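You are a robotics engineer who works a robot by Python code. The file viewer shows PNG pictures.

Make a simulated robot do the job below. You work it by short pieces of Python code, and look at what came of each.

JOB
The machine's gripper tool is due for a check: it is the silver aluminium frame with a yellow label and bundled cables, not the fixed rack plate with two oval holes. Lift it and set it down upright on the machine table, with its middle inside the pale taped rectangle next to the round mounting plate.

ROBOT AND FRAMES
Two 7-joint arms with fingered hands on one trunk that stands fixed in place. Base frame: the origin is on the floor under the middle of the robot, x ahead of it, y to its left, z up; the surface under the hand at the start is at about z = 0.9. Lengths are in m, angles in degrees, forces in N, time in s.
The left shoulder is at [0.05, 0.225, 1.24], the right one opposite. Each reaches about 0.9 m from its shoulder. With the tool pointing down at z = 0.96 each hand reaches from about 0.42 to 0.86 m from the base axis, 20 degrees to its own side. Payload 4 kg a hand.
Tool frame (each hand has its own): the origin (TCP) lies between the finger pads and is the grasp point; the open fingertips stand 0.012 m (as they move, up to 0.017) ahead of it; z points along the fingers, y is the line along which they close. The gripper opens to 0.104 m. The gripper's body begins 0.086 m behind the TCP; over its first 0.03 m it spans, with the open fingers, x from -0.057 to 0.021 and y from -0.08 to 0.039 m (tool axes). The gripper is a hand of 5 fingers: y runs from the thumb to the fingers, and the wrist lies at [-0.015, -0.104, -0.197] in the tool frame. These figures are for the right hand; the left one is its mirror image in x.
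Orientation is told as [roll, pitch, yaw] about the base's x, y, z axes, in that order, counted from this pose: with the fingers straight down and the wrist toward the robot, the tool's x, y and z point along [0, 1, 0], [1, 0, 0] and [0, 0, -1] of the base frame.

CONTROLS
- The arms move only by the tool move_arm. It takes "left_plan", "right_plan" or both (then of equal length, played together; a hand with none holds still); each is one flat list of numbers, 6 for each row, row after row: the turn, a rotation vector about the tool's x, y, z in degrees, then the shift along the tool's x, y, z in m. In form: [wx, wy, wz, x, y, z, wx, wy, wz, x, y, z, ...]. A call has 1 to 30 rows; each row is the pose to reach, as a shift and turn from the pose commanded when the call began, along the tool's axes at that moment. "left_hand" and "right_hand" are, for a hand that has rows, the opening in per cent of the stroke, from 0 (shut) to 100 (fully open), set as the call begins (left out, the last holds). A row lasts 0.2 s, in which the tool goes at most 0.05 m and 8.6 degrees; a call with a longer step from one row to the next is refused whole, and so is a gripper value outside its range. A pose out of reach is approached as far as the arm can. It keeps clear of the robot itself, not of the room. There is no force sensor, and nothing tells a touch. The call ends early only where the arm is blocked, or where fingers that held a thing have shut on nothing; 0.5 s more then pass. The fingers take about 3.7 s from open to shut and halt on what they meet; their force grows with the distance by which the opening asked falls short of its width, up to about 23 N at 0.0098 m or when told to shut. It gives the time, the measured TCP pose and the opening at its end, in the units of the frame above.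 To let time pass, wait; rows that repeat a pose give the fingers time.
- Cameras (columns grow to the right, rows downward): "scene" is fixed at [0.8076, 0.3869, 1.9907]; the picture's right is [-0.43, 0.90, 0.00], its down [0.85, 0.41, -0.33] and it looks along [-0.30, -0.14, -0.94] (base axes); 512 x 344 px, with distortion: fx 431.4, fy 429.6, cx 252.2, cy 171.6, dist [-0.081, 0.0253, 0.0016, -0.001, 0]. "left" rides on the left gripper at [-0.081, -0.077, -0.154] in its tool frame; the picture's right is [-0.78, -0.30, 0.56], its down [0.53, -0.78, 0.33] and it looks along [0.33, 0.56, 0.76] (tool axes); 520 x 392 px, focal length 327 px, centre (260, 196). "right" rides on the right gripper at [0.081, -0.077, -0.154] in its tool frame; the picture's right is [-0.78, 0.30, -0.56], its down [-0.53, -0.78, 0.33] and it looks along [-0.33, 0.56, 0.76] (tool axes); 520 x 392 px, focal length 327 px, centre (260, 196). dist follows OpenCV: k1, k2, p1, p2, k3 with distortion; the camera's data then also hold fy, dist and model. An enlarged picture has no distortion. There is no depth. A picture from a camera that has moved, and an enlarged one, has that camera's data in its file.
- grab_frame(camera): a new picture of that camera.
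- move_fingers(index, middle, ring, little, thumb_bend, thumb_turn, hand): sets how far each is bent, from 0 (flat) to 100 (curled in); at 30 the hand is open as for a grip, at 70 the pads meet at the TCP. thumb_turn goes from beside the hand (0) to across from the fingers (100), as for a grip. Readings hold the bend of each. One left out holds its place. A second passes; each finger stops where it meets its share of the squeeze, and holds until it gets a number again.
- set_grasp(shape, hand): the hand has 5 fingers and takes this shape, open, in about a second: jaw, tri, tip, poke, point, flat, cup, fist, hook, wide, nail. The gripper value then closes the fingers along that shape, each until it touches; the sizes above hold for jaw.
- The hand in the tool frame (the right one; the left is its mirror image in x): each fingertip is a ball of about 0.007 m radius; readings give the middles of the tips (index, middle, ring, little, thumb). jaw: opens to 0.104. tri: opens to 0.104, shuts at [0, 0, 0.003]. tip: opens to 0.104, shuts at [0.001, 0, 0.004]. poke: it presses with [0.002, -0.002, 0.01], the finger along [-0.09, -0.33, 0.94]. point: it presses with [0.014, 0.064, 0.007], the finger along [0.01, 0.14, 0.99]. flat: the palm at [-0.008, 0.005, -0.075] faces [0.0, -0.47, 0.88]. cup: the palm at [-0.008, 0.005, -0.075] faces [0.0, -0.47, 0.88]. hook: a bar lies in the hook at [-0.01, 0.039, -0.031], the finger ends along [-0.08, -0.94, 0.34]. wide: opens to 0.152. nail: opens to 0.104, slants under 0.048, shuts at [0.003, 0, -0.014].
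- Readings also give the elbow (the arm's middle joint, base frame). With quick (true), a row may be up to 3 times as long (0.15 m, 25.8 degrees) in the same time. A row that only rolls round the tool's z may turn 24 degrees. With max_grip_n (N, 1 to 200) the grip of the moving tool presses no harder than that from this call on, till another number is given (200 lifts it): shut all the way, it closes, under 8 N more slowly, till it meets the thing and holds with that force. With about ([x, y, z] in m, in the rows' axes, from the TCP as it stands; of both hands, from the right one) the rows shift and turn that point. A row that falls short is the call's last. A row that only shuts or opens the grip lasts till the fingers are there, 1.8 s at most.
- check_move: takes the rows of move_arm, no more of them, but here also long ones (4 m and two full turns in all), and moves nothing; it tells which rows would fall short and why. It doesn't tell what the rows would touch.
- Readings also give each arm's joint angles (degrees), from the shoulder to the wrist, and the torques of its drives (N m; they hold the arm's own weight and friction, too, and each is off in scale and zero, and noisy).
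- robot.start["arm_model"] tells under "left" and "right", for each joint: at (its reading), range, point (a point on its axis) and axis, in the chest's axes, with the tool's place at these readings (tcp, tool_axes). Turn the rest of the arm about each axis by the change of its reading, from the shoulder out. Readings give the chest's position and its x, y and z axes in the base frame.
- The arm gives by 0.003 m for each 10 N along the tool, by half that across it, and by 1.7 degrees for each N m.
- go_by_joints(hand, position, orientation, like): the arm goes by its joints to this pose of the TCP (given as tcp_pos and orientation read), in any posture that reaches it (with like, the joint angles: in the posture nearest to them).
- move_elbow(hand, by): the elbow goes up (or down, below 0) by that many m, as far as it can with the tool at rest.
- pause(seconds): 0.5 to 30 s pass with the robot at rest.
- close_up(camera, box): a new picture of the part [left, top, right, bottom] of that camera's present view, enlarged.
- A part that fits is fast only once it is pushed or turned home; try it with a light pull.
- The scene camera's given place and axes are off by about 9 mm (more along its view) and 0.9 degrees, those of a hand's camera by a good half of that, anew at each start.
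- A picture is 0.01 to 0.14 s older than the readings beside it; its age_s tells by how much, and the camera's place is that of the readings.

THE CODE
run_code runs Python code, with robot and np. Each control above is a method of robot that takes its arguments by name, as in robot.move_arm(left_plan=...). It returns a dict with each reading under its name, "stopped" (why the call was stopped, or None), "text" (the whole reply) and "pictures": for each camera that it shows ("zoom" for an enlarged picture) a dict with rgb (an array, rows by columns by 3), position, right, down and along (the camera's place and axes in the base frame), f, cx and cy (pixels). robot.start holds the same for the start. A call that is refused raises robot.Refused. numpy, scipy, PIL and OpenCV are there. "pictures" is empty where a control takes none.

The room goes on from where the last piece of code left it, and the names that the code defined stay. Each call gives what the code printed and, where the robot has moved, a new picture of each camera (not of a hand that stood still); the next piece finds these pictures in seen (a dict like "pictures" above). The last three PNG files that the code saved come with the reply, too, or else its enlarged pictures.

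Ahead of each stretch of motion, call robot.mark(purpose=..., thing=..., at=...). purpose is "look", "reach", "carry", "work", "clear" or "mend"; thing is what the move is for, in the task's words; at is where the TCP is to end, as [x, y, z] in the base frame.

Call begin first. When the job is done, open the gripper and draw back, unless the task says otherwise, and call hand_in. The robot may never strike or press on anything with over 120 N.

Request:
begin()

```text
The code runs in /workdir/runs/start0.
time: 0.0
left_tcp_pos: [0.4572, 0.4682, 1.2132]
left_orientation: [0.1, 0.0, 22.5]
left_grip_width: 0.1036
left_shape: jaw
left_bend: [30.0, 30.0, 30.0, 30.0, 30.0, 97.0]
left_fingertips: [[-0.0056, 0.0579, 0.0023], [0.0108, 0.0601, 0.0038], [0.0278, 0.0598, 0.0002], [0.0428, 0.0562, -0.0191], [0.0001, -0.0585, 0.0009]]
left_joint angles: [2.1, 101.1, 20.2, 112.2, 81.9, -80.7, 47.6]
left_joint torques: [7.55, 14.06, 8.47, -1.14, -0.48, 0.51, -0.07]
left_elbow: [0.0652, 0.568, 1.3146]
right_tcp_pos: [0.566, -0.0008, 1.1965]
right_orientation: [0.0, -0.1, 22.4]
right_grip_width: 0.1037
right_shape: jaw
right_bend: [30.0, 30.0, 30.0, 30.0, 30.0, 97.0]
right_fingertips: [[0.0051, 0.0582, 0.0028], [-0.0112, 0.059, 0.0039], [-0.0276, 0.059, 0.0], [-0.0428, 0.0569, -0.0186], [-0.0006, -0.0591, 0.0021]]
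right_joint angles: [97.7, 24.3, -74.3, 96.6, 70.9, -83.9, 49.4]
right_joint torques: [18.11, 1.53, 7.86, -0.57, -0.77, 0.52, 0.27]
right_elbow: [0.3751, -0.3506, 1.289]
chest position: [-0.0005, 0.0009, 1.2406]
chest axes: [[1.0, 0.0, 0.0], [0.0, 1.0, 0.0], [0.0, 0.0, 1.0]]
at 0 s; pictures: scene, right, left
```

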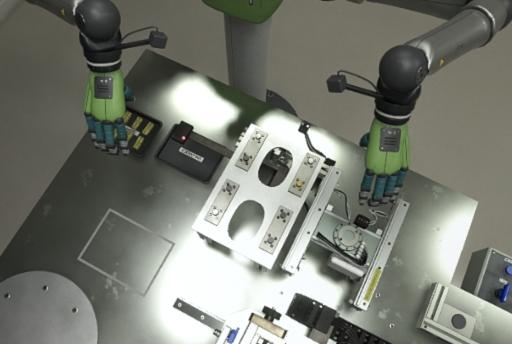

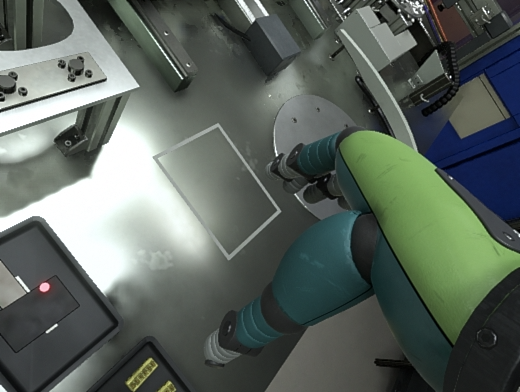

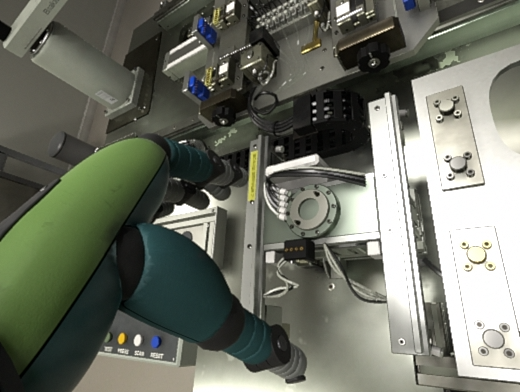

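```python
from PIL import Image
import json
S=robot.start
print(S.keys())
for k,v in S['pictures'].items():
    print(k,{a:b for a,b in v.items() if a!='rgb'})
print(json.dumps(S['arm_model'],default=str))
z1=robot.close_up(camera='scene',box=[270,150,430,320])
z2=robot.close_up(camera='left',box=[220,80,450,380])
z3=robot.close_up(camera='scene',box=[50,180,200,320])
for z in (z1,z2,z3):
    print({a:(b if a!='rgb' else b.shape) for a,b in z['pictures']['zoom'].items()})
```

```text
dict_keys(['stopped', 'text', 'time', 'left_tcp_pos', 'left_orientation', 'left_grip_width', 'left_shape', 'left_bend', 'left_fingertips', 'left_joint angles', 'left_joint torques', 'left_elbow', 'right_tcp_pos', 'right_orientation', 'right_grip_width', 'right_shape', 'right_bend', 'right_fingertips', 'right_joint angles', 'right_joint torques', 'right_elbow', 'chest position', 'chest axes', 'pictures', 'arm_model'])
scene {'position': array([0.8076, 0.3869, 1.9907]), 'right': array([-0.4314,  0.9021,  0.    ]), 'down': array([ 0.8508,  0.4069, -0.3326]), 'along': array([-0.3001, -0.1435, -0.9431]), 'f': 431.4, 'cx': 252.2, 'cy': 171.6, 'fy': 429.6, 'dist': array([-0.081 ,  0.0253,  0.0016, -0.001 ,  0.    ]), 'model': 'radial', 'age_s': 0.036}
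right {'position': array([0.4633, 0.0447, 1.3503]), 'right': array([ 0.569 , -0.6053,  0.5568]), 'down': array([-0.5154, -0.79  , -0.3322]), 'along': array([ 0.6409, -0.0979, -0.7613]), 'f': 326.7, 'cx': 260.0, 'cy': 196.0, 'age_s': 0.038}
left {'position': array([0.4186, 0.3648, 1.3675]), 'right': array([ 0.024 , -0.8308, -0.556 ]), 'down': array([-0.9221,  0.1964, -0.3333]), 'along': array([ 0.3861,  0.5208, -0.7614]), 'f': 326.7, 'cx': 260.0, 'cy': 196.0, 'age_s': 0.021}
{"left": {"at": [2.08, 101.11, 20.17, 112.25, 81.86, -80.7, 47.62], "range": [[-66.0, 170.0], [-23.0, 147.0], [-147.0, 147.0], [2.0, 144.0], [-164.0, 164.0], [-115.0, 115.0], [-172.0, 172.0]], "point": [[0.05, 0.155, 0.0], [0.05, 0.225, 0.0], [0.0493, 0.328, 0.0202], [0.0661, 0.5671, 0.0748], [0.1637, 0.539, 0.1099], [0.3566, 0.4419, 0.1708], [0.3872, 0.4545, 0.1269]], "axis": [[0.0, -1.0, 0.0], [0.9993, 0.0, 0.0363], [0.007, -0.9813, -0.1925], [0.378, 0.1808, -0.908], [-0.8595, 0.433, -0.2716], [-0.2871, -0.8486, -0.4444], [-0.5563, -0.23, 0.7985]], "slides": [false, false, false, false, false, false, false], "tcp": [0.4589, 0.4679, -0.0264], "tool_axes": [[-0.3826, 0.9239, -0.0004], [0.9239, 0.3826, 0.0002], [0.0003, -0.0003, -1.0]]}, "right": {"at": [97.65, 24.28, -74.31, 96.61, 70.89, -83.88, 49.41], "range": [[-66.0, 170.0], [-23.0, 147.0], [-147.0, 147.0], [2.0, 144.0], [-164.0, 164.0], [-115.0, 115.0], [-172.0, 172.0]], "point": [[0.05, -0.155, 0.0], [0.05, -0.225, 0.0], [0.1449, -0.2682, 0.0127], [0.3733, -0.3514, 0.0489], [0.4185, -0.2605, 0.0842], [0.4746, -0.0543, 0.1526], [0.5052, -0.0416, 0.1087]], "axis": [[0.0, -1.0, 0.0], [0.1332, 0.0, -0.9911], [0.9034, -0.4113, 0.1214], [-0.2384, -0.2465, 0.9394], [0.2501, 0.919, 0.3047], [0.8086, -0.3714, 0.4564], [0.5562, 0.2294, -0.7988]], "slides":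 [false, false, false, false, false, false, false], "tcp": [0.5654, -0.0005, -0.0447], "tool_axes": [[-0.3804, 0.9248, 0.0008], [0.9248, 0.3804, -0.0002], [-0.0005, 0.0007, -1.0]]}}
{'position': array([0.8076, 0.3869, 1.9907]), 'right': array([-0.4314,  0.9021,  0.    ]), 'down': array([ 0.8508,  0.4069, -0.3326]), 'along': array([-0.3001, -0.1435, -0.9431]), 'f': 855.5, 'cx': 57.9, 'cy': 43.7, 'age_s': 0.036, 'rgb': (346, 512, 3)}
{'position': array([0.4186, 0.3648, 1.3675]), 'right': array([ 0.024 , -0.8308, -0.556 ]), 'down': array([-0.9221,  0.1964, -0.3333]), 'along': array([ 0.3861,  0.5208, -0.7614]), 'f': 426.9, 'cx': 180.3, 'cy': 151.6, 'age_s': 0.021, 'rgb': (392, 520, 3)}
{'position': array([0.8076, 0.3869, 1.9907]), 'right': array([-0.4314,  0.9021,  0.    ]), 'down': array([ 0.8508,  0.4069, -0.3326]), 'along': array([-0.3001, -0.1435, -0.9431]), 'f': 1036.0, 'cx': 567.1, 'cy': -20.3, 'age_s': 0.036, 'rgb': (346, 512, 3)}
at 0 s; pictures: 002_zoom.png, 003_zoom.png, 004_zoom.png
```

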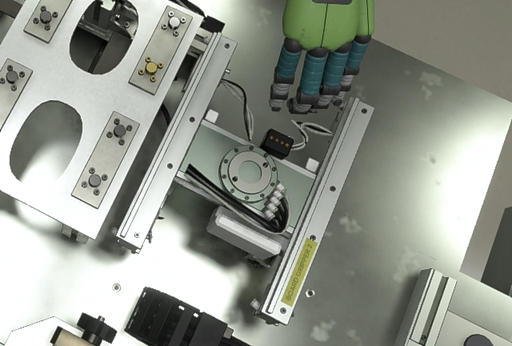

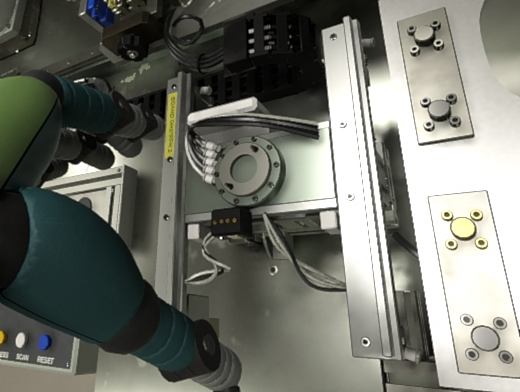

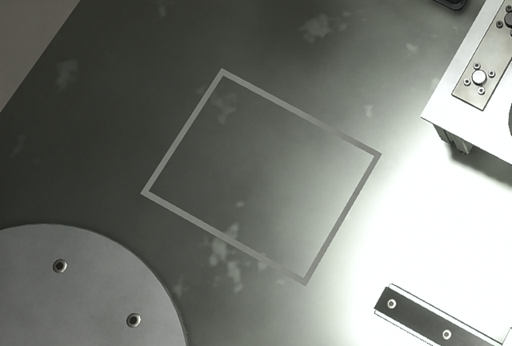

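```python
import cv2
def ray(c,u,v):
    if 'dist' in c:
        K=np.array([[c['f'],0,c['cx']],[0,c['fy'],c['cy']],[0,0,1]])
        p=cv2.undistortPoints(np.array([[[u,v]]],float),K,np.array(c['dist']))[0,0]
    else:
        p=[(u-c['cx'])/c['f'],(v-c['cy'])/c['f']]
    d=np.array(c['right'])*p[0]+np.array(c['down'])*p[1]+np.array(c['along'])
    return np.array(c['position']),d/np.linalg.norm(d)
def onz(c,u,v,z):
    o,d=ray(c,u,v); return o+d*(z-o[2])/d[2]
def tri(*obs):
    A=np.zeros((3,3));b=np.zeros(3);R=[]
    for c,u,v in obs:
        o,d=ray(c,u,v);M=np.eye(3)-np.outer(d,d);A+=M;b+=M@o;R.append((M,o))
    p=np.linalg.solve(A,b)
    return p,[float(np.linalg.norm(M@(p-o))) for M,o in R]
def proj(c,p):
    q=np.array(p)-c['position']
    x,y,z=q@c['right'],q@c['down'],q@c['along']
    if 'dist' in c:
        K=np.array([[c['f'],0,c['cx']],[0,c['fy'],c['cy']],[0,0,1]])
        return cv2.projectPoints(np.array([[x,y,z]]),np.zeros(3),np.zeros(3),K,np.array(c['dist']))[0][0,0]
    return np.array([c['cx']+c['f']*x/z,c['cy']+c['f']*y/z])
def zoom(cam,box,name=None,s=2):
    z=robot.close_up(camera=cam,box=box)['pictures']['zoom']
    if name:
        im=Image.fromarray(z['rgb']); im.resize((im.width*s,im.height*s),Image.LANCZOS).save(name)
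    return z
np.set_printoptions(precision=4,suppress=True)
za=zoom('scene',[280,190,410,277],'a.png')
zb=zoom('left',[240,140,400,290],'b.png')
zc=zoom('scene',[275,160,415,315],'c.png')
```

```text
at 0 s; pictures: a.png, b.png, c.png
```

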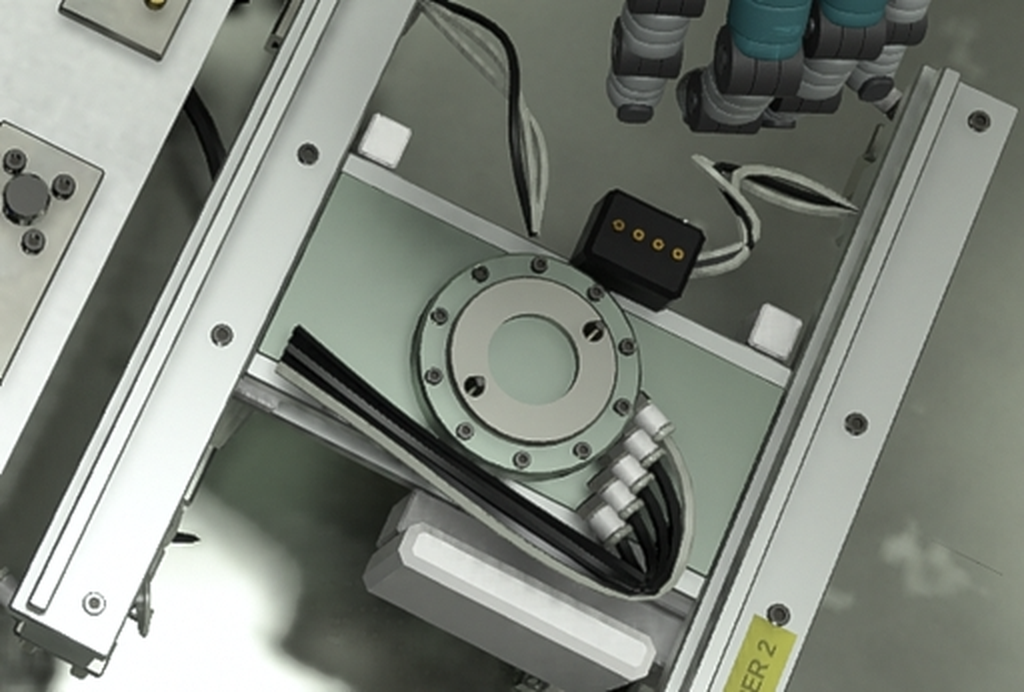

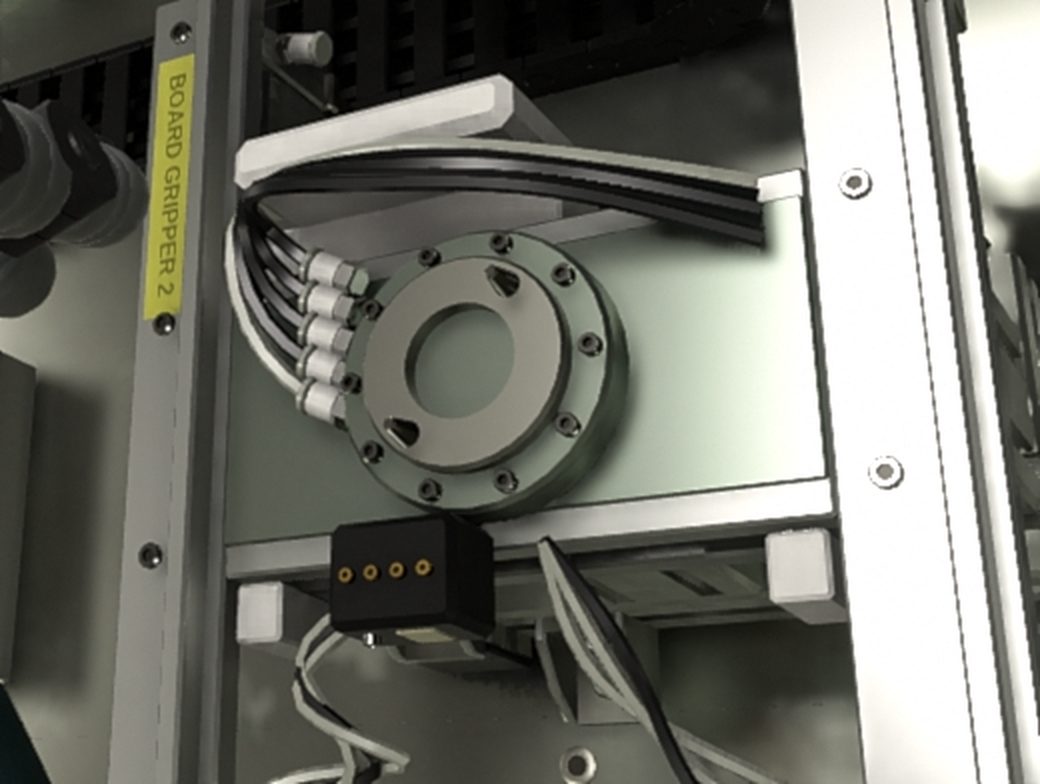

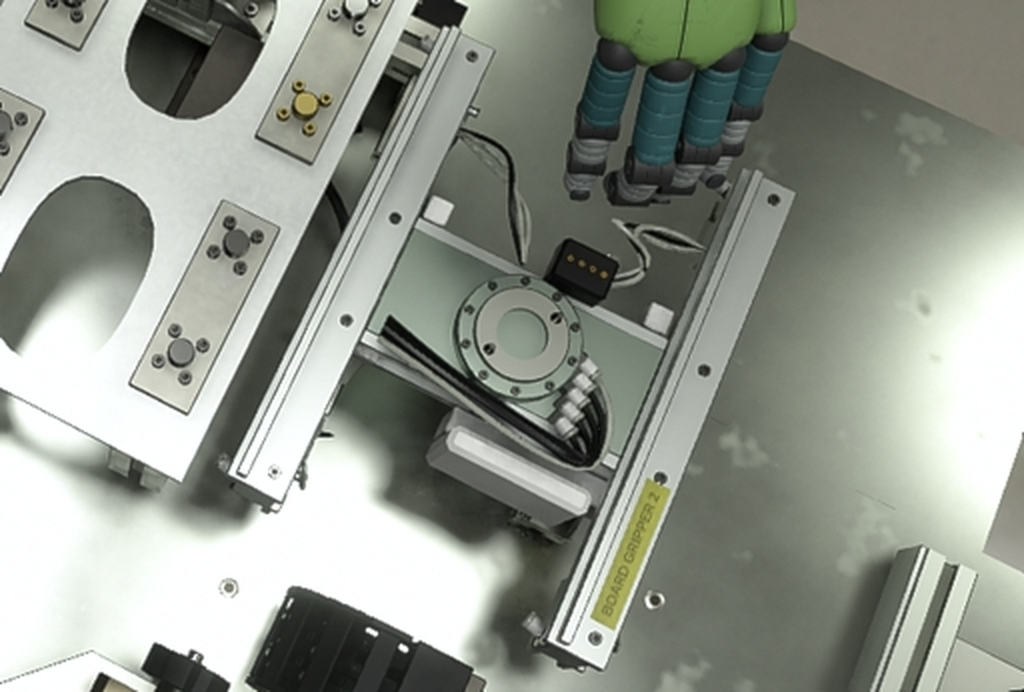

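```python
def h(c,u,v): return (c,(u+0.5)/2-0.5,(v+0.5)/2-0.5)
P={
'rR_s2':[h(za,308,153),h(zb,885,471)],
'rR_s3':[h(za,222,335),h(zb,854,183)],
'rL_s2':[h(za,856,424),h(zb,150,555)],
'rL_s3':[h(za,779,614),h(zb,163,323)],
'rL_s4':[h(zc,595,637),h(zb,181,32)],
'rR_s1':[h(zc,472,56),(z2['pictures']['zoom'],365,342)],
'rR_s4':[h(zc,274,470),(z2['pictures']['zoom'],333,37)],
'flange':[h(za,533,358),h(zb,460,360)],
'c1':[h(za,618,226),h(zb,422,567)],
'c4':[h(za,678,254),h(zb,345,575)],
'blockR':[h(za,386,138),h(zb,800,563)],
'blockL':[h(za,776,330),h(zb,259,612)],
'ductR':[h(za,412,541),h(zb,497,95)],
'ductL':[h(za,645,660),h(zb,243,165)],
'fs_a':[h(za,540,265),h(zb,505,481)],
'fs_b':[h(za,521,459),h(zb,429,258)],
}
for k,v in P.items(): print(k,*tri(*v))
sc=S['pictures']['scene'];rc=S['pictures']['right'];lc=S['pictures']['left']
zt=z3['pictures']['zoom']
for a,b in [((221,69),(228,260)),((381,154),(153,157)),((306,285),(218,123)),((141,193),(281,211))]:
    print(*tri((zt,*a),(rc,*b)),onz(zt,*a,0.9),onz(rc,*b,0.9))
zd=zoom('scene',[180,105,350,285],'a.png')
ze=zoom('left',[340,40,520,392],'b.png',3)
zf=zoom('right',[0,0,260,196],'c.png')
```

```text
rR_s2 [0.5179 0.4267 1.0363] [0.007069627772691919, 0.0070696277726921795]
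rR_s3 [0.5788 0.4253 1.0353] [0.007139912658053856, 0.007139912658053918]
rL_s2 [0.5226 0.5967 1.0403] [0.006785253983982931, 0.006785253983983028]
rL_s3 [0.5825 0.5959 1.039 ] [0.006950464597159744, 0.006950464597159859]
rL_s4 [0.6682 0.5939 1.0376] [0.007249842448539496, 0.0072498424485393734]
rR_s1 [0.4173 0.4292 1.0389] [0.007175431612287184, 0.007175431612287227]
rR_s4 [0.6645 0.4225 1.0356] [0.00746942764212089, 0.007469427642121062]
flange [0.5499 0.5058 1.0552] [0.0069558701501298515, 0.0069558701501299]
c1 [0.5051 0.5128 1.0615] [0.007085379260436436, 0.007085379260436359]
c4 [0.5054 0.5307 1.062 ] [0.006841723432658008, 0.006841723432657946]
blockR [0.5028 0.4453 1.0346] [0.00671106532070368, 0.0067110653207037956]
blockL [0.5062 0.5674 1.0376] [0.006657382463969705, 0.006657382463969727]
ductR [0.6122 0.4951 1.0525] [0.00737866622153879, 0.007378666221538634]
ductL [0.6136 0.5645 1.0511] [0.006883921058298157, 0.0068839210582979605]
fs_a [0.523  0.4981 1.0521] [0.006953038059428471, 0.006953038059428511]
fs_b [0.577  0.5139 1.0514] [0.007255488934821307, 0.007255488934821322]
[ 0.7129 -0.062   0.904 ] [0.009001194230623134, 0.009001194230623224] [ 0.7148 -0.073   0.9   ] [ 0.7108 -0.0541  0.9   ]
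[0.7185 0.1352 0.9097] [0.005655484270510438, 0.005655484270510429] [0.7208 0.1281 0.9   ] [0.7204 0.1417 0.9   ]
[0.8665 0.1312 0.9068] [0.006077661415237736, 0.006077661415237615] [0.8698 0.124  0.9   ] [0.8686 0.1376 0.9   ]
[ 0.8622 -0.0676  0.9033] [0.007990008827184049, 0.007990008827184022] [ 0.8642 -0.0775  0.9   ] [ 0.8607 -0.0605  0.9   ]
at 0 s; pictures: a.png, b.png, c.png
```

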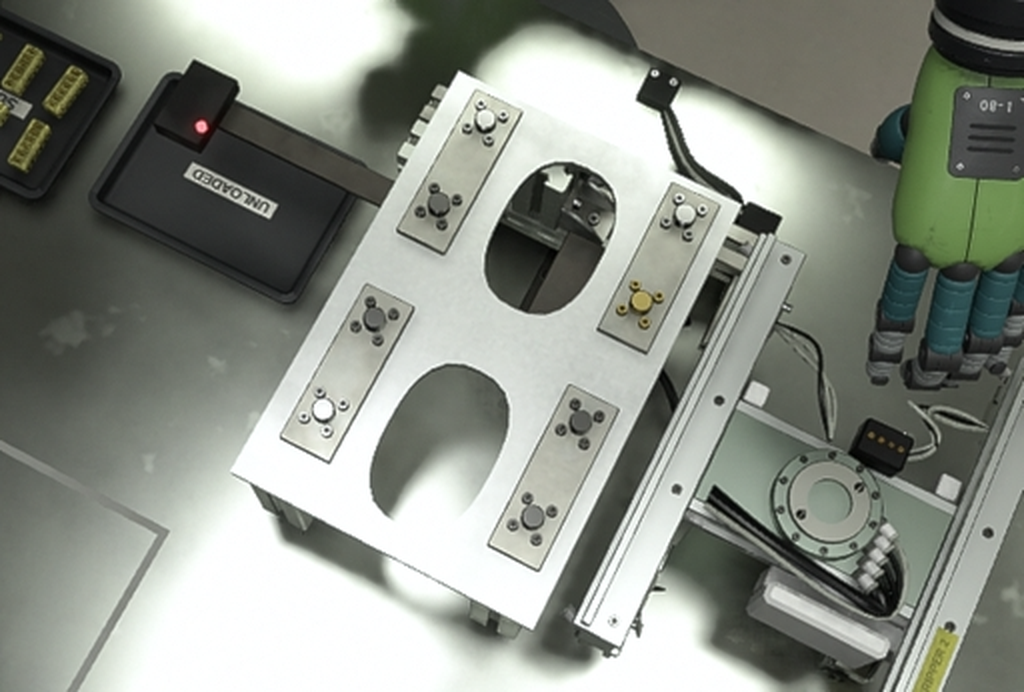

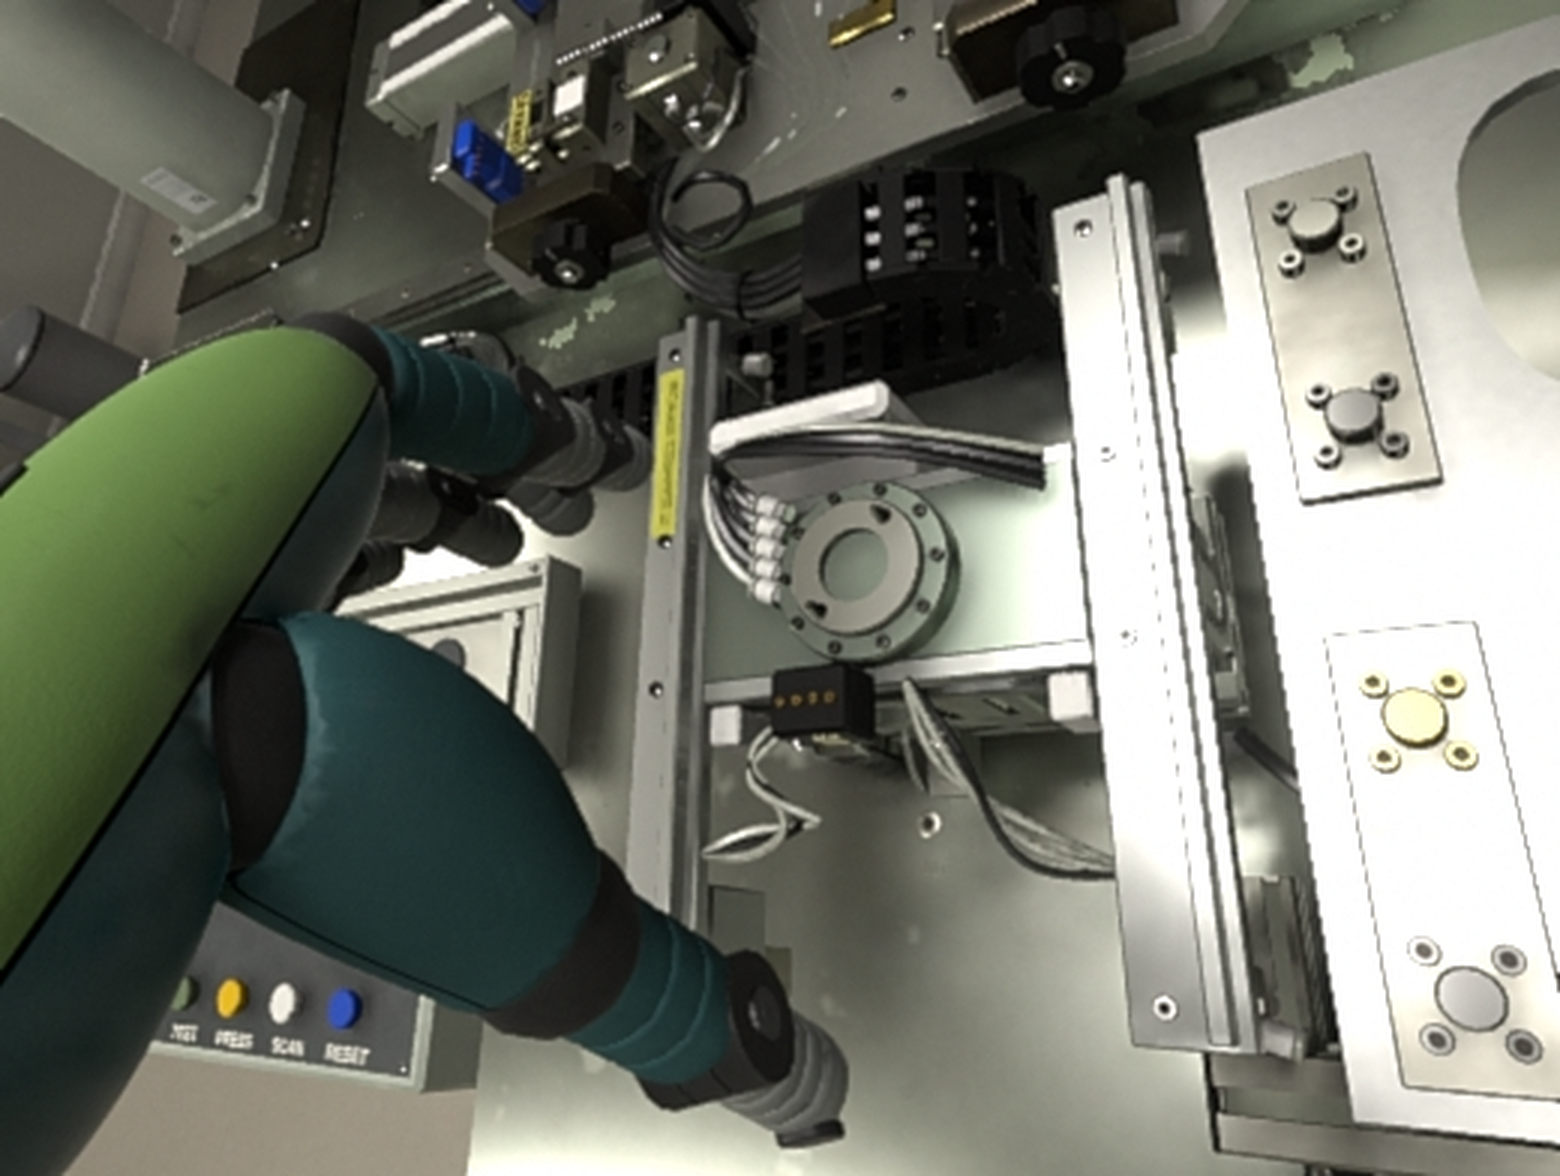

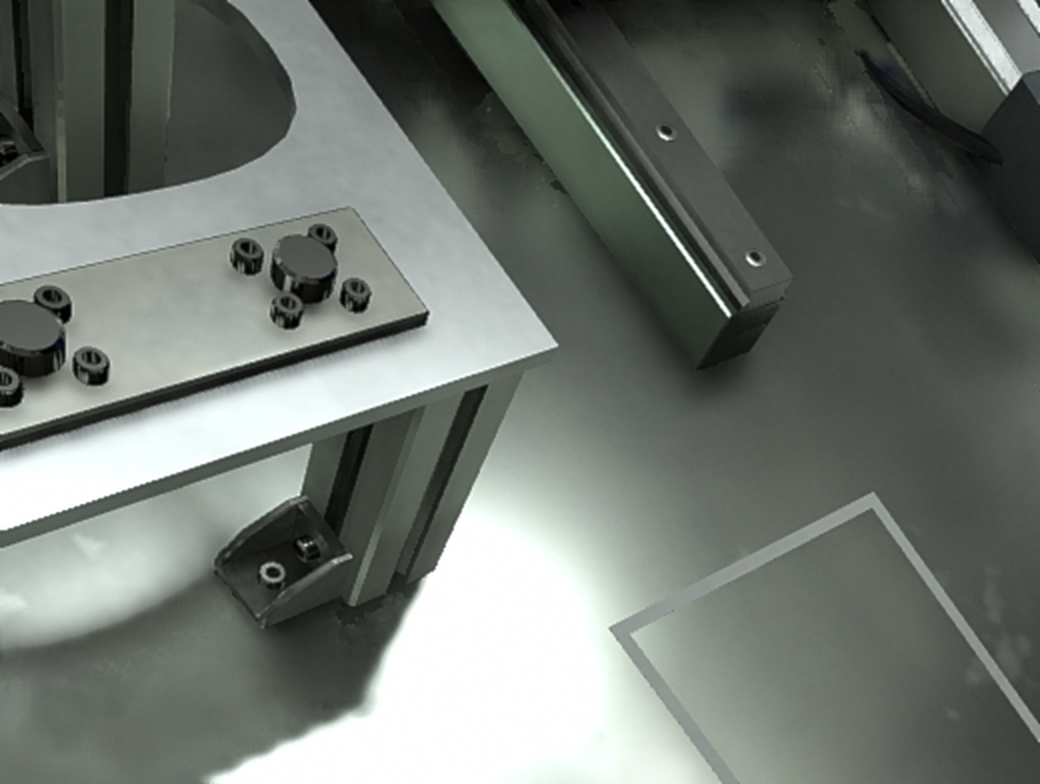

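```python
from scipy.optimize import least_squares
from scipy.spatial.transform import Rotation as Rot
def h3(c,u,v): return (c,(u+0.5)/3-0.5,(v+0.5)/3-0.5)
P.update({
'rack_fr':[h(zd,231,471),h(zf,558,346)],
'pinR1':[h(zd,323,409),h(zf,304,258)],
'pinR2':[h(zd,374,319),h(zf,22,330)],
'rack_fl':[h(zd,535,630),h3(ze,1197,134)],
'pinL1':[h(zd,533,517),h3(ze,1316,218)],
'pinL2':[h(zd,581,422),h3(ze,1354,408)],
'pinL3':[h(zd,642,301),h3(ze,1415,714)],
'pinL4':[h(zd,685,214),h3(ze,1472,998)],
't1':[(zt,221,69),(rc,228,260)],
't2':[(zt,381,154),h(zf,609,629)],
't3':[(zt,306,285),h(zf,874,492)],
't4':[(zt,141,193),(rc,281,211)],
})
def camname(c):
    p=np.array(c['position'])
    for k in ('scene','left','right'):
        if np.allclose(p,S['pictures'][k]['position'],atol=2e-3): return k
    return c.get('name','left')
def corr(c,x):
    # x: 6 = small rot (cam axes), shift (cam axes)
    A=np.array([c['right'],c['down'],c['along']]).T
    A2=A@Rot.from_rotvec(x[:3]).as_matrix()
    d=dict(c); d['right'],d['down'],d['along']=A2.T; d['position']=np.array(c['position'])+A@x[3:]
    return d
idx={'scene':0,'left':1,'right':2}
def BA(P,extra=None):
    keys=list(P)
    x0=np.concatenate([np.zeros(18)]+[tri(*P[k])[0] for k in keys])
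    sig=np.concatenate([[np.radians(.55)]*3,[.005,.005,.008]]+[[np.radians(.3)]*3,[.003,.003,.004]]*2)
    def f(x):
        r=list(x[:18]/sig)
        pts={k:x[18+3*i:21+3*i] for i,k in enumerate(keys)}
        for k in keys:
            for c,u,v in P[k]:
                j=idx[camname(c)]
                r+=list((proj(corr(c,x[6*j:6*j+6]),pts[k])-[u,v])/0.7)
        if extra: r+=list(extra(pts))
        return np.array(r)
    s=least_squares(f,x0,x_scale=0.01)
    return s.x[:18].reshape(3,6),{k:s.x[18+3*i:21+3*i] for i,k in enumerate(keys)},s
def extra(p):
    r=[]
    for g in (['t1','t2','t3','t4'],['pinR1','pinR2','pinL1','pinL2','pinL3','pinL4'],['rack_fr','rack_fl'],['rR_s1','rR_s2','rR_s3','rR_s4','rL_s2','rL_s3','rL_s4']):
        z=np.array([p[k][2] for k in g]); r+=list((z-z.mean())/0.001)
    r.append((p['t1'][2]-0.9)/0.01)
    return r
CX,PT,s=BA(P,extra)
print(np.degrees(CX[:,:3]),CX[:,3:],s.cost)
for k,v in PT.items(): print(k,v)
```

```text
[[-0.162   0.684  -0.1625]
 [ 0.0997 -0.1849  0.2656]
 [-0.1148 -0.0994 -0.4008]] [[ 0.0014  0.0005 -0.0008]
 [ 0.0011 -0.0016  0.0011]
 [-0.0007  0.0003 -0.0031]] 11.251415696710437
rR_s2 [0.5176 0.4337 1.0376]
rR_s3 [0.5783 0.4321 1.0373]
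rL_s2 [0.5229 0.6066 1.0368]
rL_s3 [0.5834 0.6048 1.0371]
rL_s4 [0.6692 0.6018 1.0372]
rR_s1 [0.4165 0.4369 1.0371]
rR_s4 [0.6635 0.4291 1.0374]
flange [0.5502 0.5134 1.054 ]
c1 [0.5051 0.5212 1.0588]
c4 [0.5055 0.5394 1.0588]
blockR [0.5026 0.4524 1.0349]
blockL [0.5063 0.577  1.0336]
ductR [0.6123 0.5021 1.0527]
ductL [0.6144 0.5724 1.0502]
fs_a [0.5231 0.5059 1.0504]
fs_b [0.5773 0.5215 1.0506]
rack_fr [0.6821 0.1892 1.0345]
pinR1 [0.6279 0.2243 1.0493]
pinR2 [0.5645 0.226  1.0484]
rack_fl [0.6881 0.3898 1.0345]
pinL1 [0.632  0.3623 1.0488]
pinL2 [0.5688 0.3643 1.0489]
pinL3 [0.4845 0.367  1.0489]
pinL4 [0.4208 0.3688 1.0486]
t1 [ 0.7112 -0.0571  0.8963]
t2 [0.7173 0.1427 0.8961]
t3 [0.8671 0.1385 0.8971]
t4 [ 0.8608 -0.0618  0.8967]
at 0 s; pictures: none, as the robot has not moved
```

```python
def zoomg(cam,box,name,s=2,g=0.6):
    z=robot.close_up(camera=cam,box=box)['pictures']['zoom']
    im=Image.fromarray((255*(z['rgb']/255.)**g).astype(np.uint8)); im.resize((im.width*s,im.height*s),Image.LANCZOS).save(name)
    return z
zg=zoomg('left',[258,220,388,318],'a.png')
zh=zoomg('scene',[305,240,385,294],'b.png')
zi=zoomg('left',[255,130,375,220],'c.png')
```

```text
at 0 s; pictures: a.png, b.png, c.png
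```

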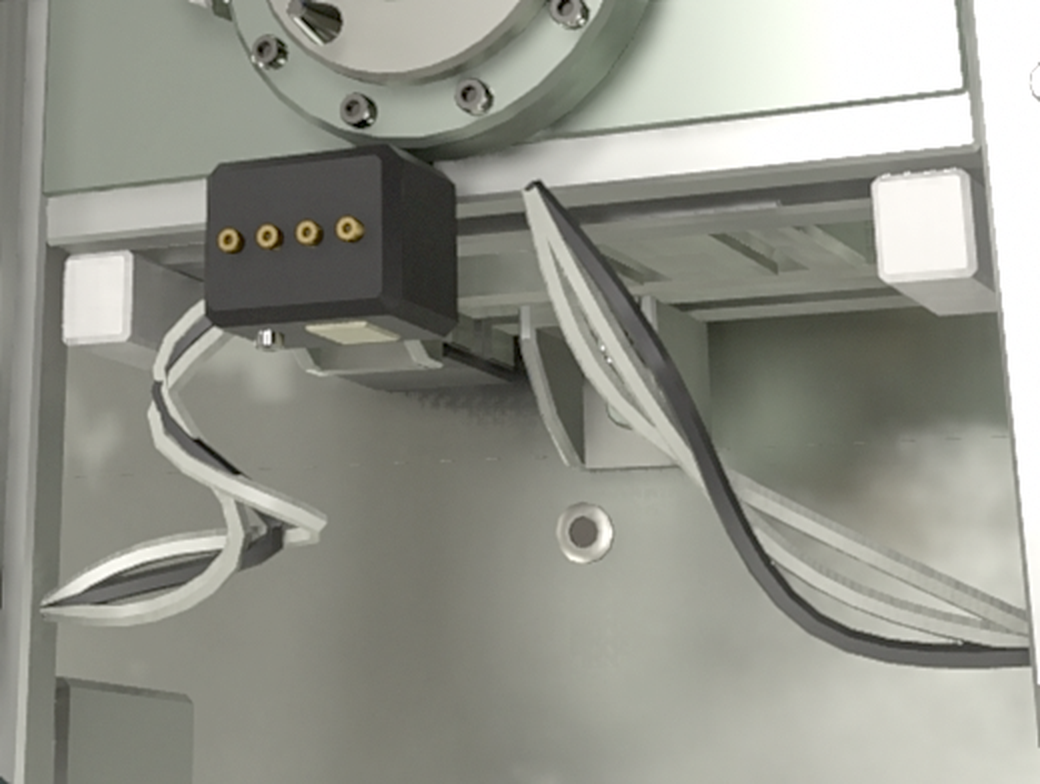

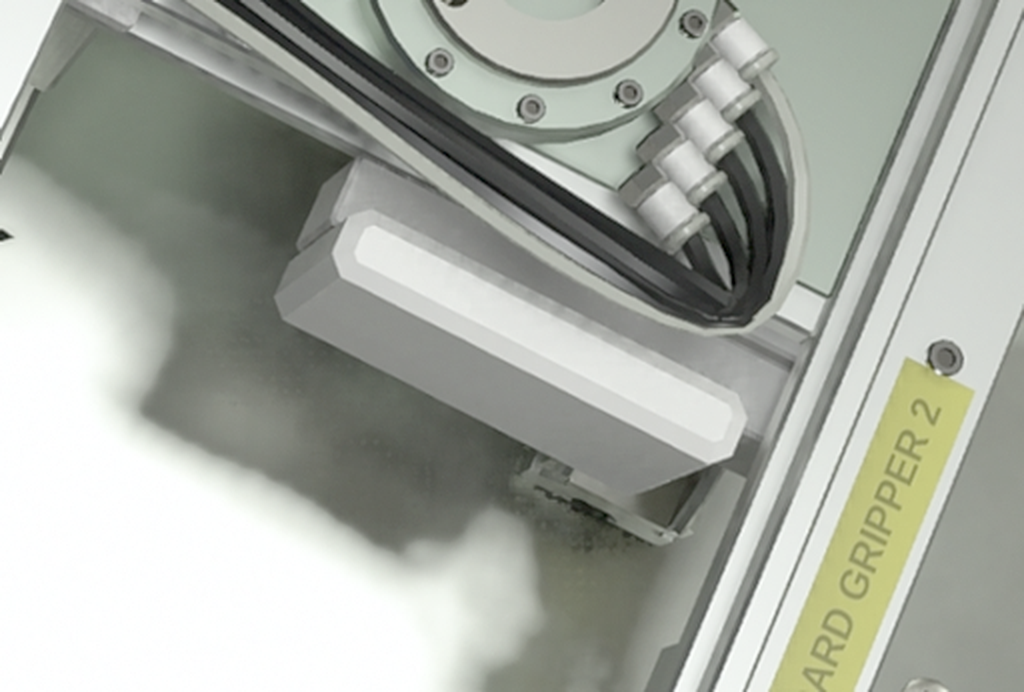

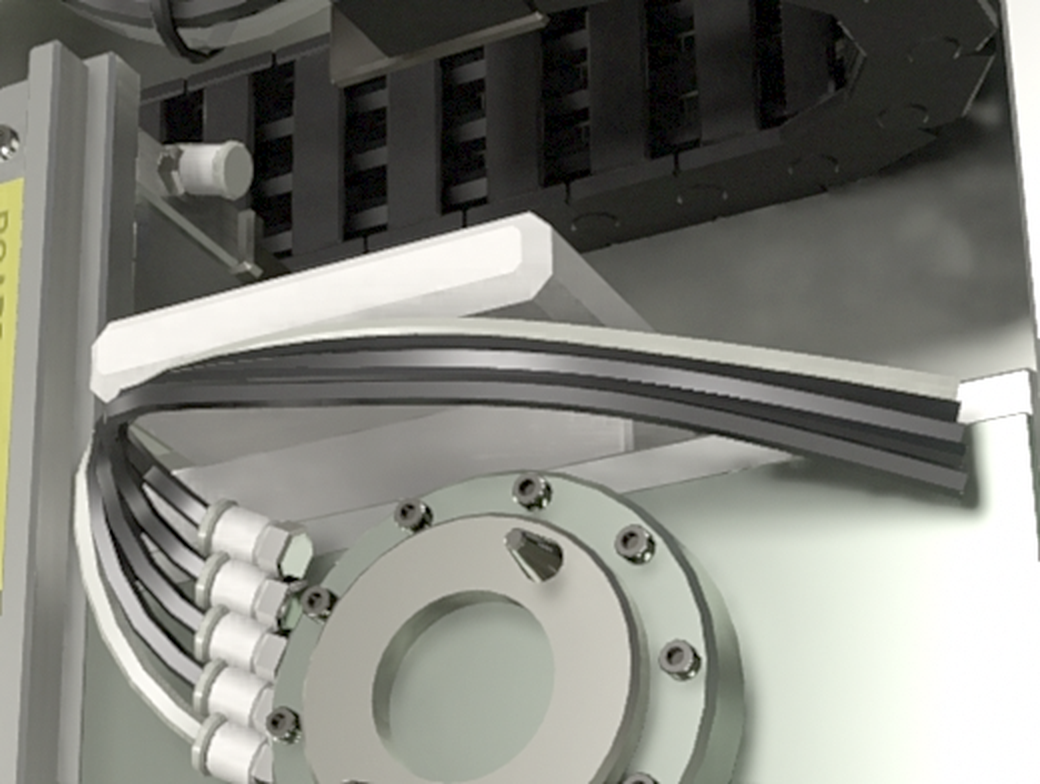

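```python
def C(c,name=None):
    return corr(c,CX[idx[name or camname(c)]])
def T(*obs): return tri(*[(C(c),u,v) for c,u,v in obs])
def Z(o,z): return onz(C(o[0]),o[1],o[2],z)
print('plate near R',T(h(za,343,171),h(zb,826,478)))
print('plate near L',T(h(za,785,388),h(zb,226,546)))
print('bar near R',T(h(za,350,155),h(zb,832,510)))
print('bar near L',T(h(za,792,371),h(zb,227,578)))
print('plate far R',T(h(za,259,353),h(zb,800,197)))
print('bar far R',T(h(za,249,373),h(zb,803,171)))
print('cable end',T(h(za,298,326),h(zb,764,243)))
print('cable apex',T(h(za,655,590),h(zb,243,195)))
print('conn top nearR',T(h(za,612,190),h(zb,447,618)))
print('conn top farR',T(h(za,590,248),h(zb,448,517)))
print('conn top nearL',T(h(za,706,232),h(zb,332,624)))
print('conn top farL',T(h(za,680,294),h(zb,333,528)))
for u,v in [(424,350),(640,370),(535,255),(520,474)]: print('flange rim',Z(h(za,u,v),1.048))
for u,v in [(450,350),(618,365),(535,277),(530,443)]: print('ring rim',Z(h(za,u,v),1.054))
for u,v in [(332,262),(362,208),(748,400),(718,464)]: print('duct top',Z(h(zh,u,v),1.051))
for z in (1.02,1.01,1.0,0.99,0.98): print(z,Z(h(zh,280,316),z),Z(h(zh,637,493),z))
print('duct base',T(h(zh,358,160),h(zi,632,420)))
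print('bracket near',Z(h(zg,585,467),0.897),Z(h(zg,710,467),0.897),Z(h(zg,530,375),0.897))
print('bracket far',Z(h(zh,520,485),0.897),Z(h(zh,670,545),0.897))
for n,o in dict(a=(745,170),b=(795,192),c=(603,668),d=(540,645),e=(445,27),f=(494,50),g=(283,500),h=(230,475)).items(): print(n,Z(h(zc,*o),1.037))
print('round plate',[Z((zt,*o),0.905) for o in [(0,228),(60,224),(130,252),(170,295),(187,340)]])
print('bar',T((zt,391,303),h(zf,755,258)),T((zt,446,334),h(zf,665,132)))
zj=zoomg('scene',[150,250,400,344],'a.png',2,1.2)
zk=zoomg('right',[130,0,460,270],'b.png',2,0.7)
```

```text
plate near R (array([0.518 , 0.4449, 1.0373]), [5.9943242299917074e-05, 5.994324229975565e-05])
plate near L (array([0.5222, 0.5844, 1.0369]), [0.0002026191617872319, 0.00020261916178708595])
bar near R (array([0.5121, 0.445 , 1.0355]), [9.258529732615727e-05, 9.258529732611914e-05])
bar near L (array([0.5155, 0.5855, 1.034 ]), [0.00021900162354961835, 0.00021900162354953674])
plate far R (array([0.5783, 0.4435, 1.0364]), [0.00016597672473587908, 0.00016597672473596552])
bar far R (array([0.5846, 0.4429, 1.0349]), [0.0004929851227587725, 0.0004929851227589636])
cable end (array([0.5674, 0.4503, 1.0417]), [9.471072842847168e-05, 9.471072842845143e-05])
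cable apex (array([0.5985, 0.565 , 1.0626]), [0.001055734610706158, 0.001055734610706143])
conn top nearR (array([0.4949, 0.5166, 1.0565]), [0.000747567946319275, 0.0007475679463195781])
conn top farR (array([0.5148, 0.5158, 1.0581]), [0.0003254168286613935, 0.0003254168286615936])
conn top nearL (array([0.4957, 0.5442, 1.0569]), [0.000492016164582623, 0.0004920161645825317])
conn top farL (array([0.5161, 0.5436, 1.0575]), [0.0006000107983926859, 0.0006000107983925158])
flange rim [0.5598 0.4852 1.048 ]
flange rim [0.5384 0.5431 1.048 ]
flange rim [0.5202 0.5039 1.048 ]
flange rim [0.5809 0.5229 1.048 ]
ring rim [0.5582 0.4913 1.054 ]
ring rim [0.5415 0.5359 1.054 ]
ring rim [0.528  0.5054 1.054 ]
ring rim [0.573  0.5214 1.054 ]
duct top [0.6172 0.5    1.051 ]
duct top [0.6063 0.5013 1.051 ]
duct top [0.608  0.5735 1.051 ]
duct top [0.6203 0.5727 1.051 ]
1.02 [0.6238 0.4989 1.02  ] [0.625  0.5676 1.02  ]
1.01 [0.6219 0.5    1.01  ] [0.6232 0.5694 1.01  ]
1.0 [0.62   0.5012 1.    ] [0.6213 0.5712 1.    ]
0.99 [0.6181 0.5023 0.99  ] [0.6194 0.5731 0.99  ]
0.98 [0.6162 0.5034 0.98  ] [0.6175 0.5749 0.98  ]
duct base (array([0.5944, 0.4991, 1.029 ]), [0.0010344532793908805, 0.0010344532793906537])
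bracket near [0.4984 0.5558 0.897 ] [0.4968 0.5319 0.897 ] [0.5163 0.5658 0.897 ]
bracket far [0.6105 0.5686 0.897 ] [0.6085 0.5998 0.897 ]
a [0.4133 0.5906 1.037 ]
b [0.4133 0.6183 1.037 ]
c [0.6809 0.6103 1.037 ]
d [0.6842 0.5789 1.037 ]
e [0.4076 0.4173 1.037 ]
f [0.4084 0.4461 1.037 ]
g [0.675  0.4386 1.037 ]
h [0.6752 0.4098 1.037 ]
round plate [array([ 0.9517, -0.1679,  0.905 ]), array([ 0.9221, -0.1154,  0.905 ]), array([ 0.9149, -0.0359,  0.905 ]), array([0.9329, 0.0232, 0.905 ]), array([0.9617, 0.0613, 0.905 ])]
bar (array([0.8432, 0.2327, 0.952 ]), [0.0002100860683844495, 0.00021008606838451404]) (array([0.8454, 0.2932, 0.9516]), [9.752756532875334e-05, 9.752756532894551e-05])
at 0 s; pictures: a.png, b.png
```

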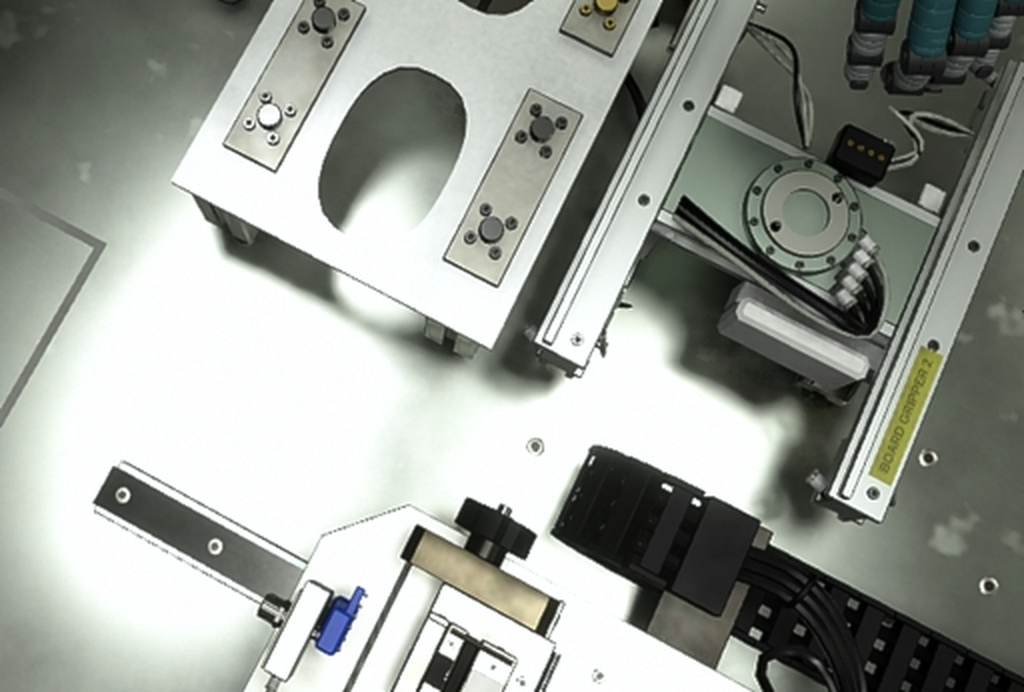

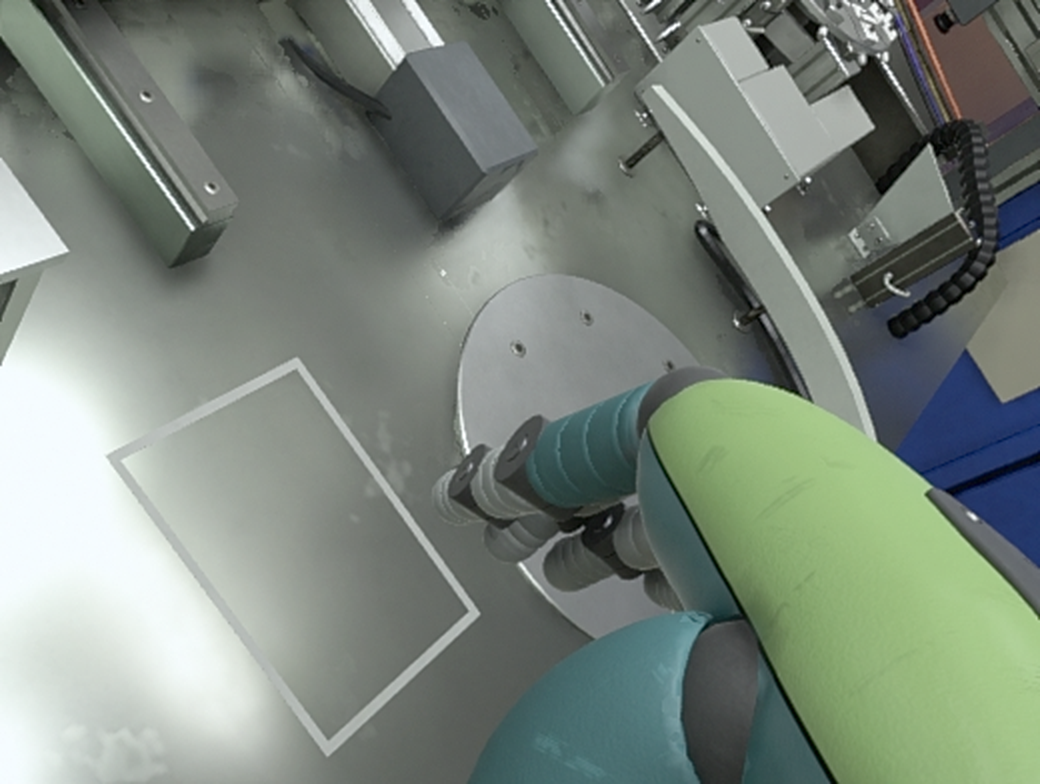

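```python
print('cable start',T(h(za,535,235),h(zb,545,538)))
print('cable end',T(h(zc,462,131),h3(ze,1112,872)))
print('cable2 tip',T(h(za,694,157),h(zg,325,525)))
print('cable2 end',T(h(za,858,210),h(zg,43,604)))
def X(o,x):
    oo,d=ray(C(o[0]),o[1],o[2]); return oo+d*(x-oo[0])/d[0]
for v in (170,190,205,225,285,300,318): print(v,X(h(zg,800,v),0.513))
# cable mid points: epipolar search
blk_a=[(535,235),(522,180),(514,120),(514,70),(500,35),(470,12),(440,0)]
blk_g=np.array([(535,185),(580,250),(640,330),(690,420),(730,510),(770,590),(830,635),(920,655),(1025,657)],float)
dense=np.concatenate([np.linspace(blk_g[i],blk_g[i+1],15) for i in range(len(blk_g)-1)])
for a in blk_a:
    r=[T(h(za,*a),h(zg,*g)) for g in dense]; b=min(r,key=lambda t:t[1][0]); print(a,b)
R0=np.array([[0,1,0],[1,0,0],[0,0,-1.]]).T
def Rm(o): return Rot.from_euler('xyz',o,degrees=True).as_matrix()@R0
Rl=Rm(S['left_orientation']);pl=np.array(S['left_tcp_pos'])
print(Rl.T)
im=cv2.resize((255*(ze['rgb']/255.)**0.55).astype(np.uint8),None,fx=3,fy=3,interpolation=cv2.INTER_CUBIC)
def pp(p,c=ze,s=3): return tuple(int(round(t)) for t in (proj(C(c),p)+0.5)*s-0.5)
for y in np.arange(-0.08,0.081,0.01):
    cv2.line(im,pp(pl+Rl@[0,y,-0.06]),pp(pl+Rl@[0,y,0.01]),(255,0,0) if round(y*100)%5 else (255,255,0),1)
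for z in np.arange(-0.06,0.011,0.01):
    cv2.line(im,pp(pl+Rl@[0,-0.08,z]),pp(pl+Rl@[0,0.08,z]),(255,0,0) if round(z*100)%5 else (255,255,0),1)
for t in S['left_fingertips']: cv2.circle(im,pp(pl+Rl@t),5,(0,255,0),-1)
Image.fromarray(im).save('a.png')
```

```text
cable start (array([0.5126, 0.5023, 1.0407]), [0.0003387096797781672, 0.0003387096797782602])
cable end (array([0.4527, 0.4491, 1.0227]), [0.000775307004615165, 0.0007753070046150291])
cable2 tip (array([0.4696, 0.5365, 1.0384]), [0.0002378558543138794, 0.00023785585431388326])
cable2 end (array([0.4618, 0.5868, 1.0324]), [0.0003399595426100527, 0.0003399595426098248])
170 [0.513  0.4692 1.0289]
190 [0.513  0.4726 1.0189]
205 [0.513  0.4753 1.0109]
225 [0.513  0.479  0.9998]
285 [0.513  0.4917 0.9624]
300 [0.513  0.4952 0.9519]
318 [0.513  0.4997 0.9386]
(535, 235) (array([0.4729, 0.5177, 0.913 ]), [0.00029378606610398647, 0.0002937860661039683])
(522, 180) (array([0.4821, 0.4988, 0.9894]), [5.311167164814467e-06, 5.311167164926768e-06])
(514, 120) (array([0.4895, 0.4825, 1.0602]), [8.968664947812769e-06, 8.968664947768254e-06])
(514, 70) (array([0.4667, 0.4794, 1.0354]), [2.832678136737124e-06, 2.832678136709803e-06])
(500, 35) (array([0.4544, 0.4726, 1.0245]), [1.9058622974471346e-05, 1.9058622974472494e-05])
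(470, 12) (array([0.4516, 0.4616, 1.0246]), [6.227551309398045e-05, 6.22755130939907e-05])
(440, 0) (array([0.4513, 0.4522, 1.0227]), [3.68071162763284e-06, 3.6807116277583856e-06])
[[-0.3827  0.9239  0.0017]
 [ 0.9239  0.3827 -0.    ]
 [-0.0007  0.0016 -1.    ]]
at 0 s; pictures: a.png
```

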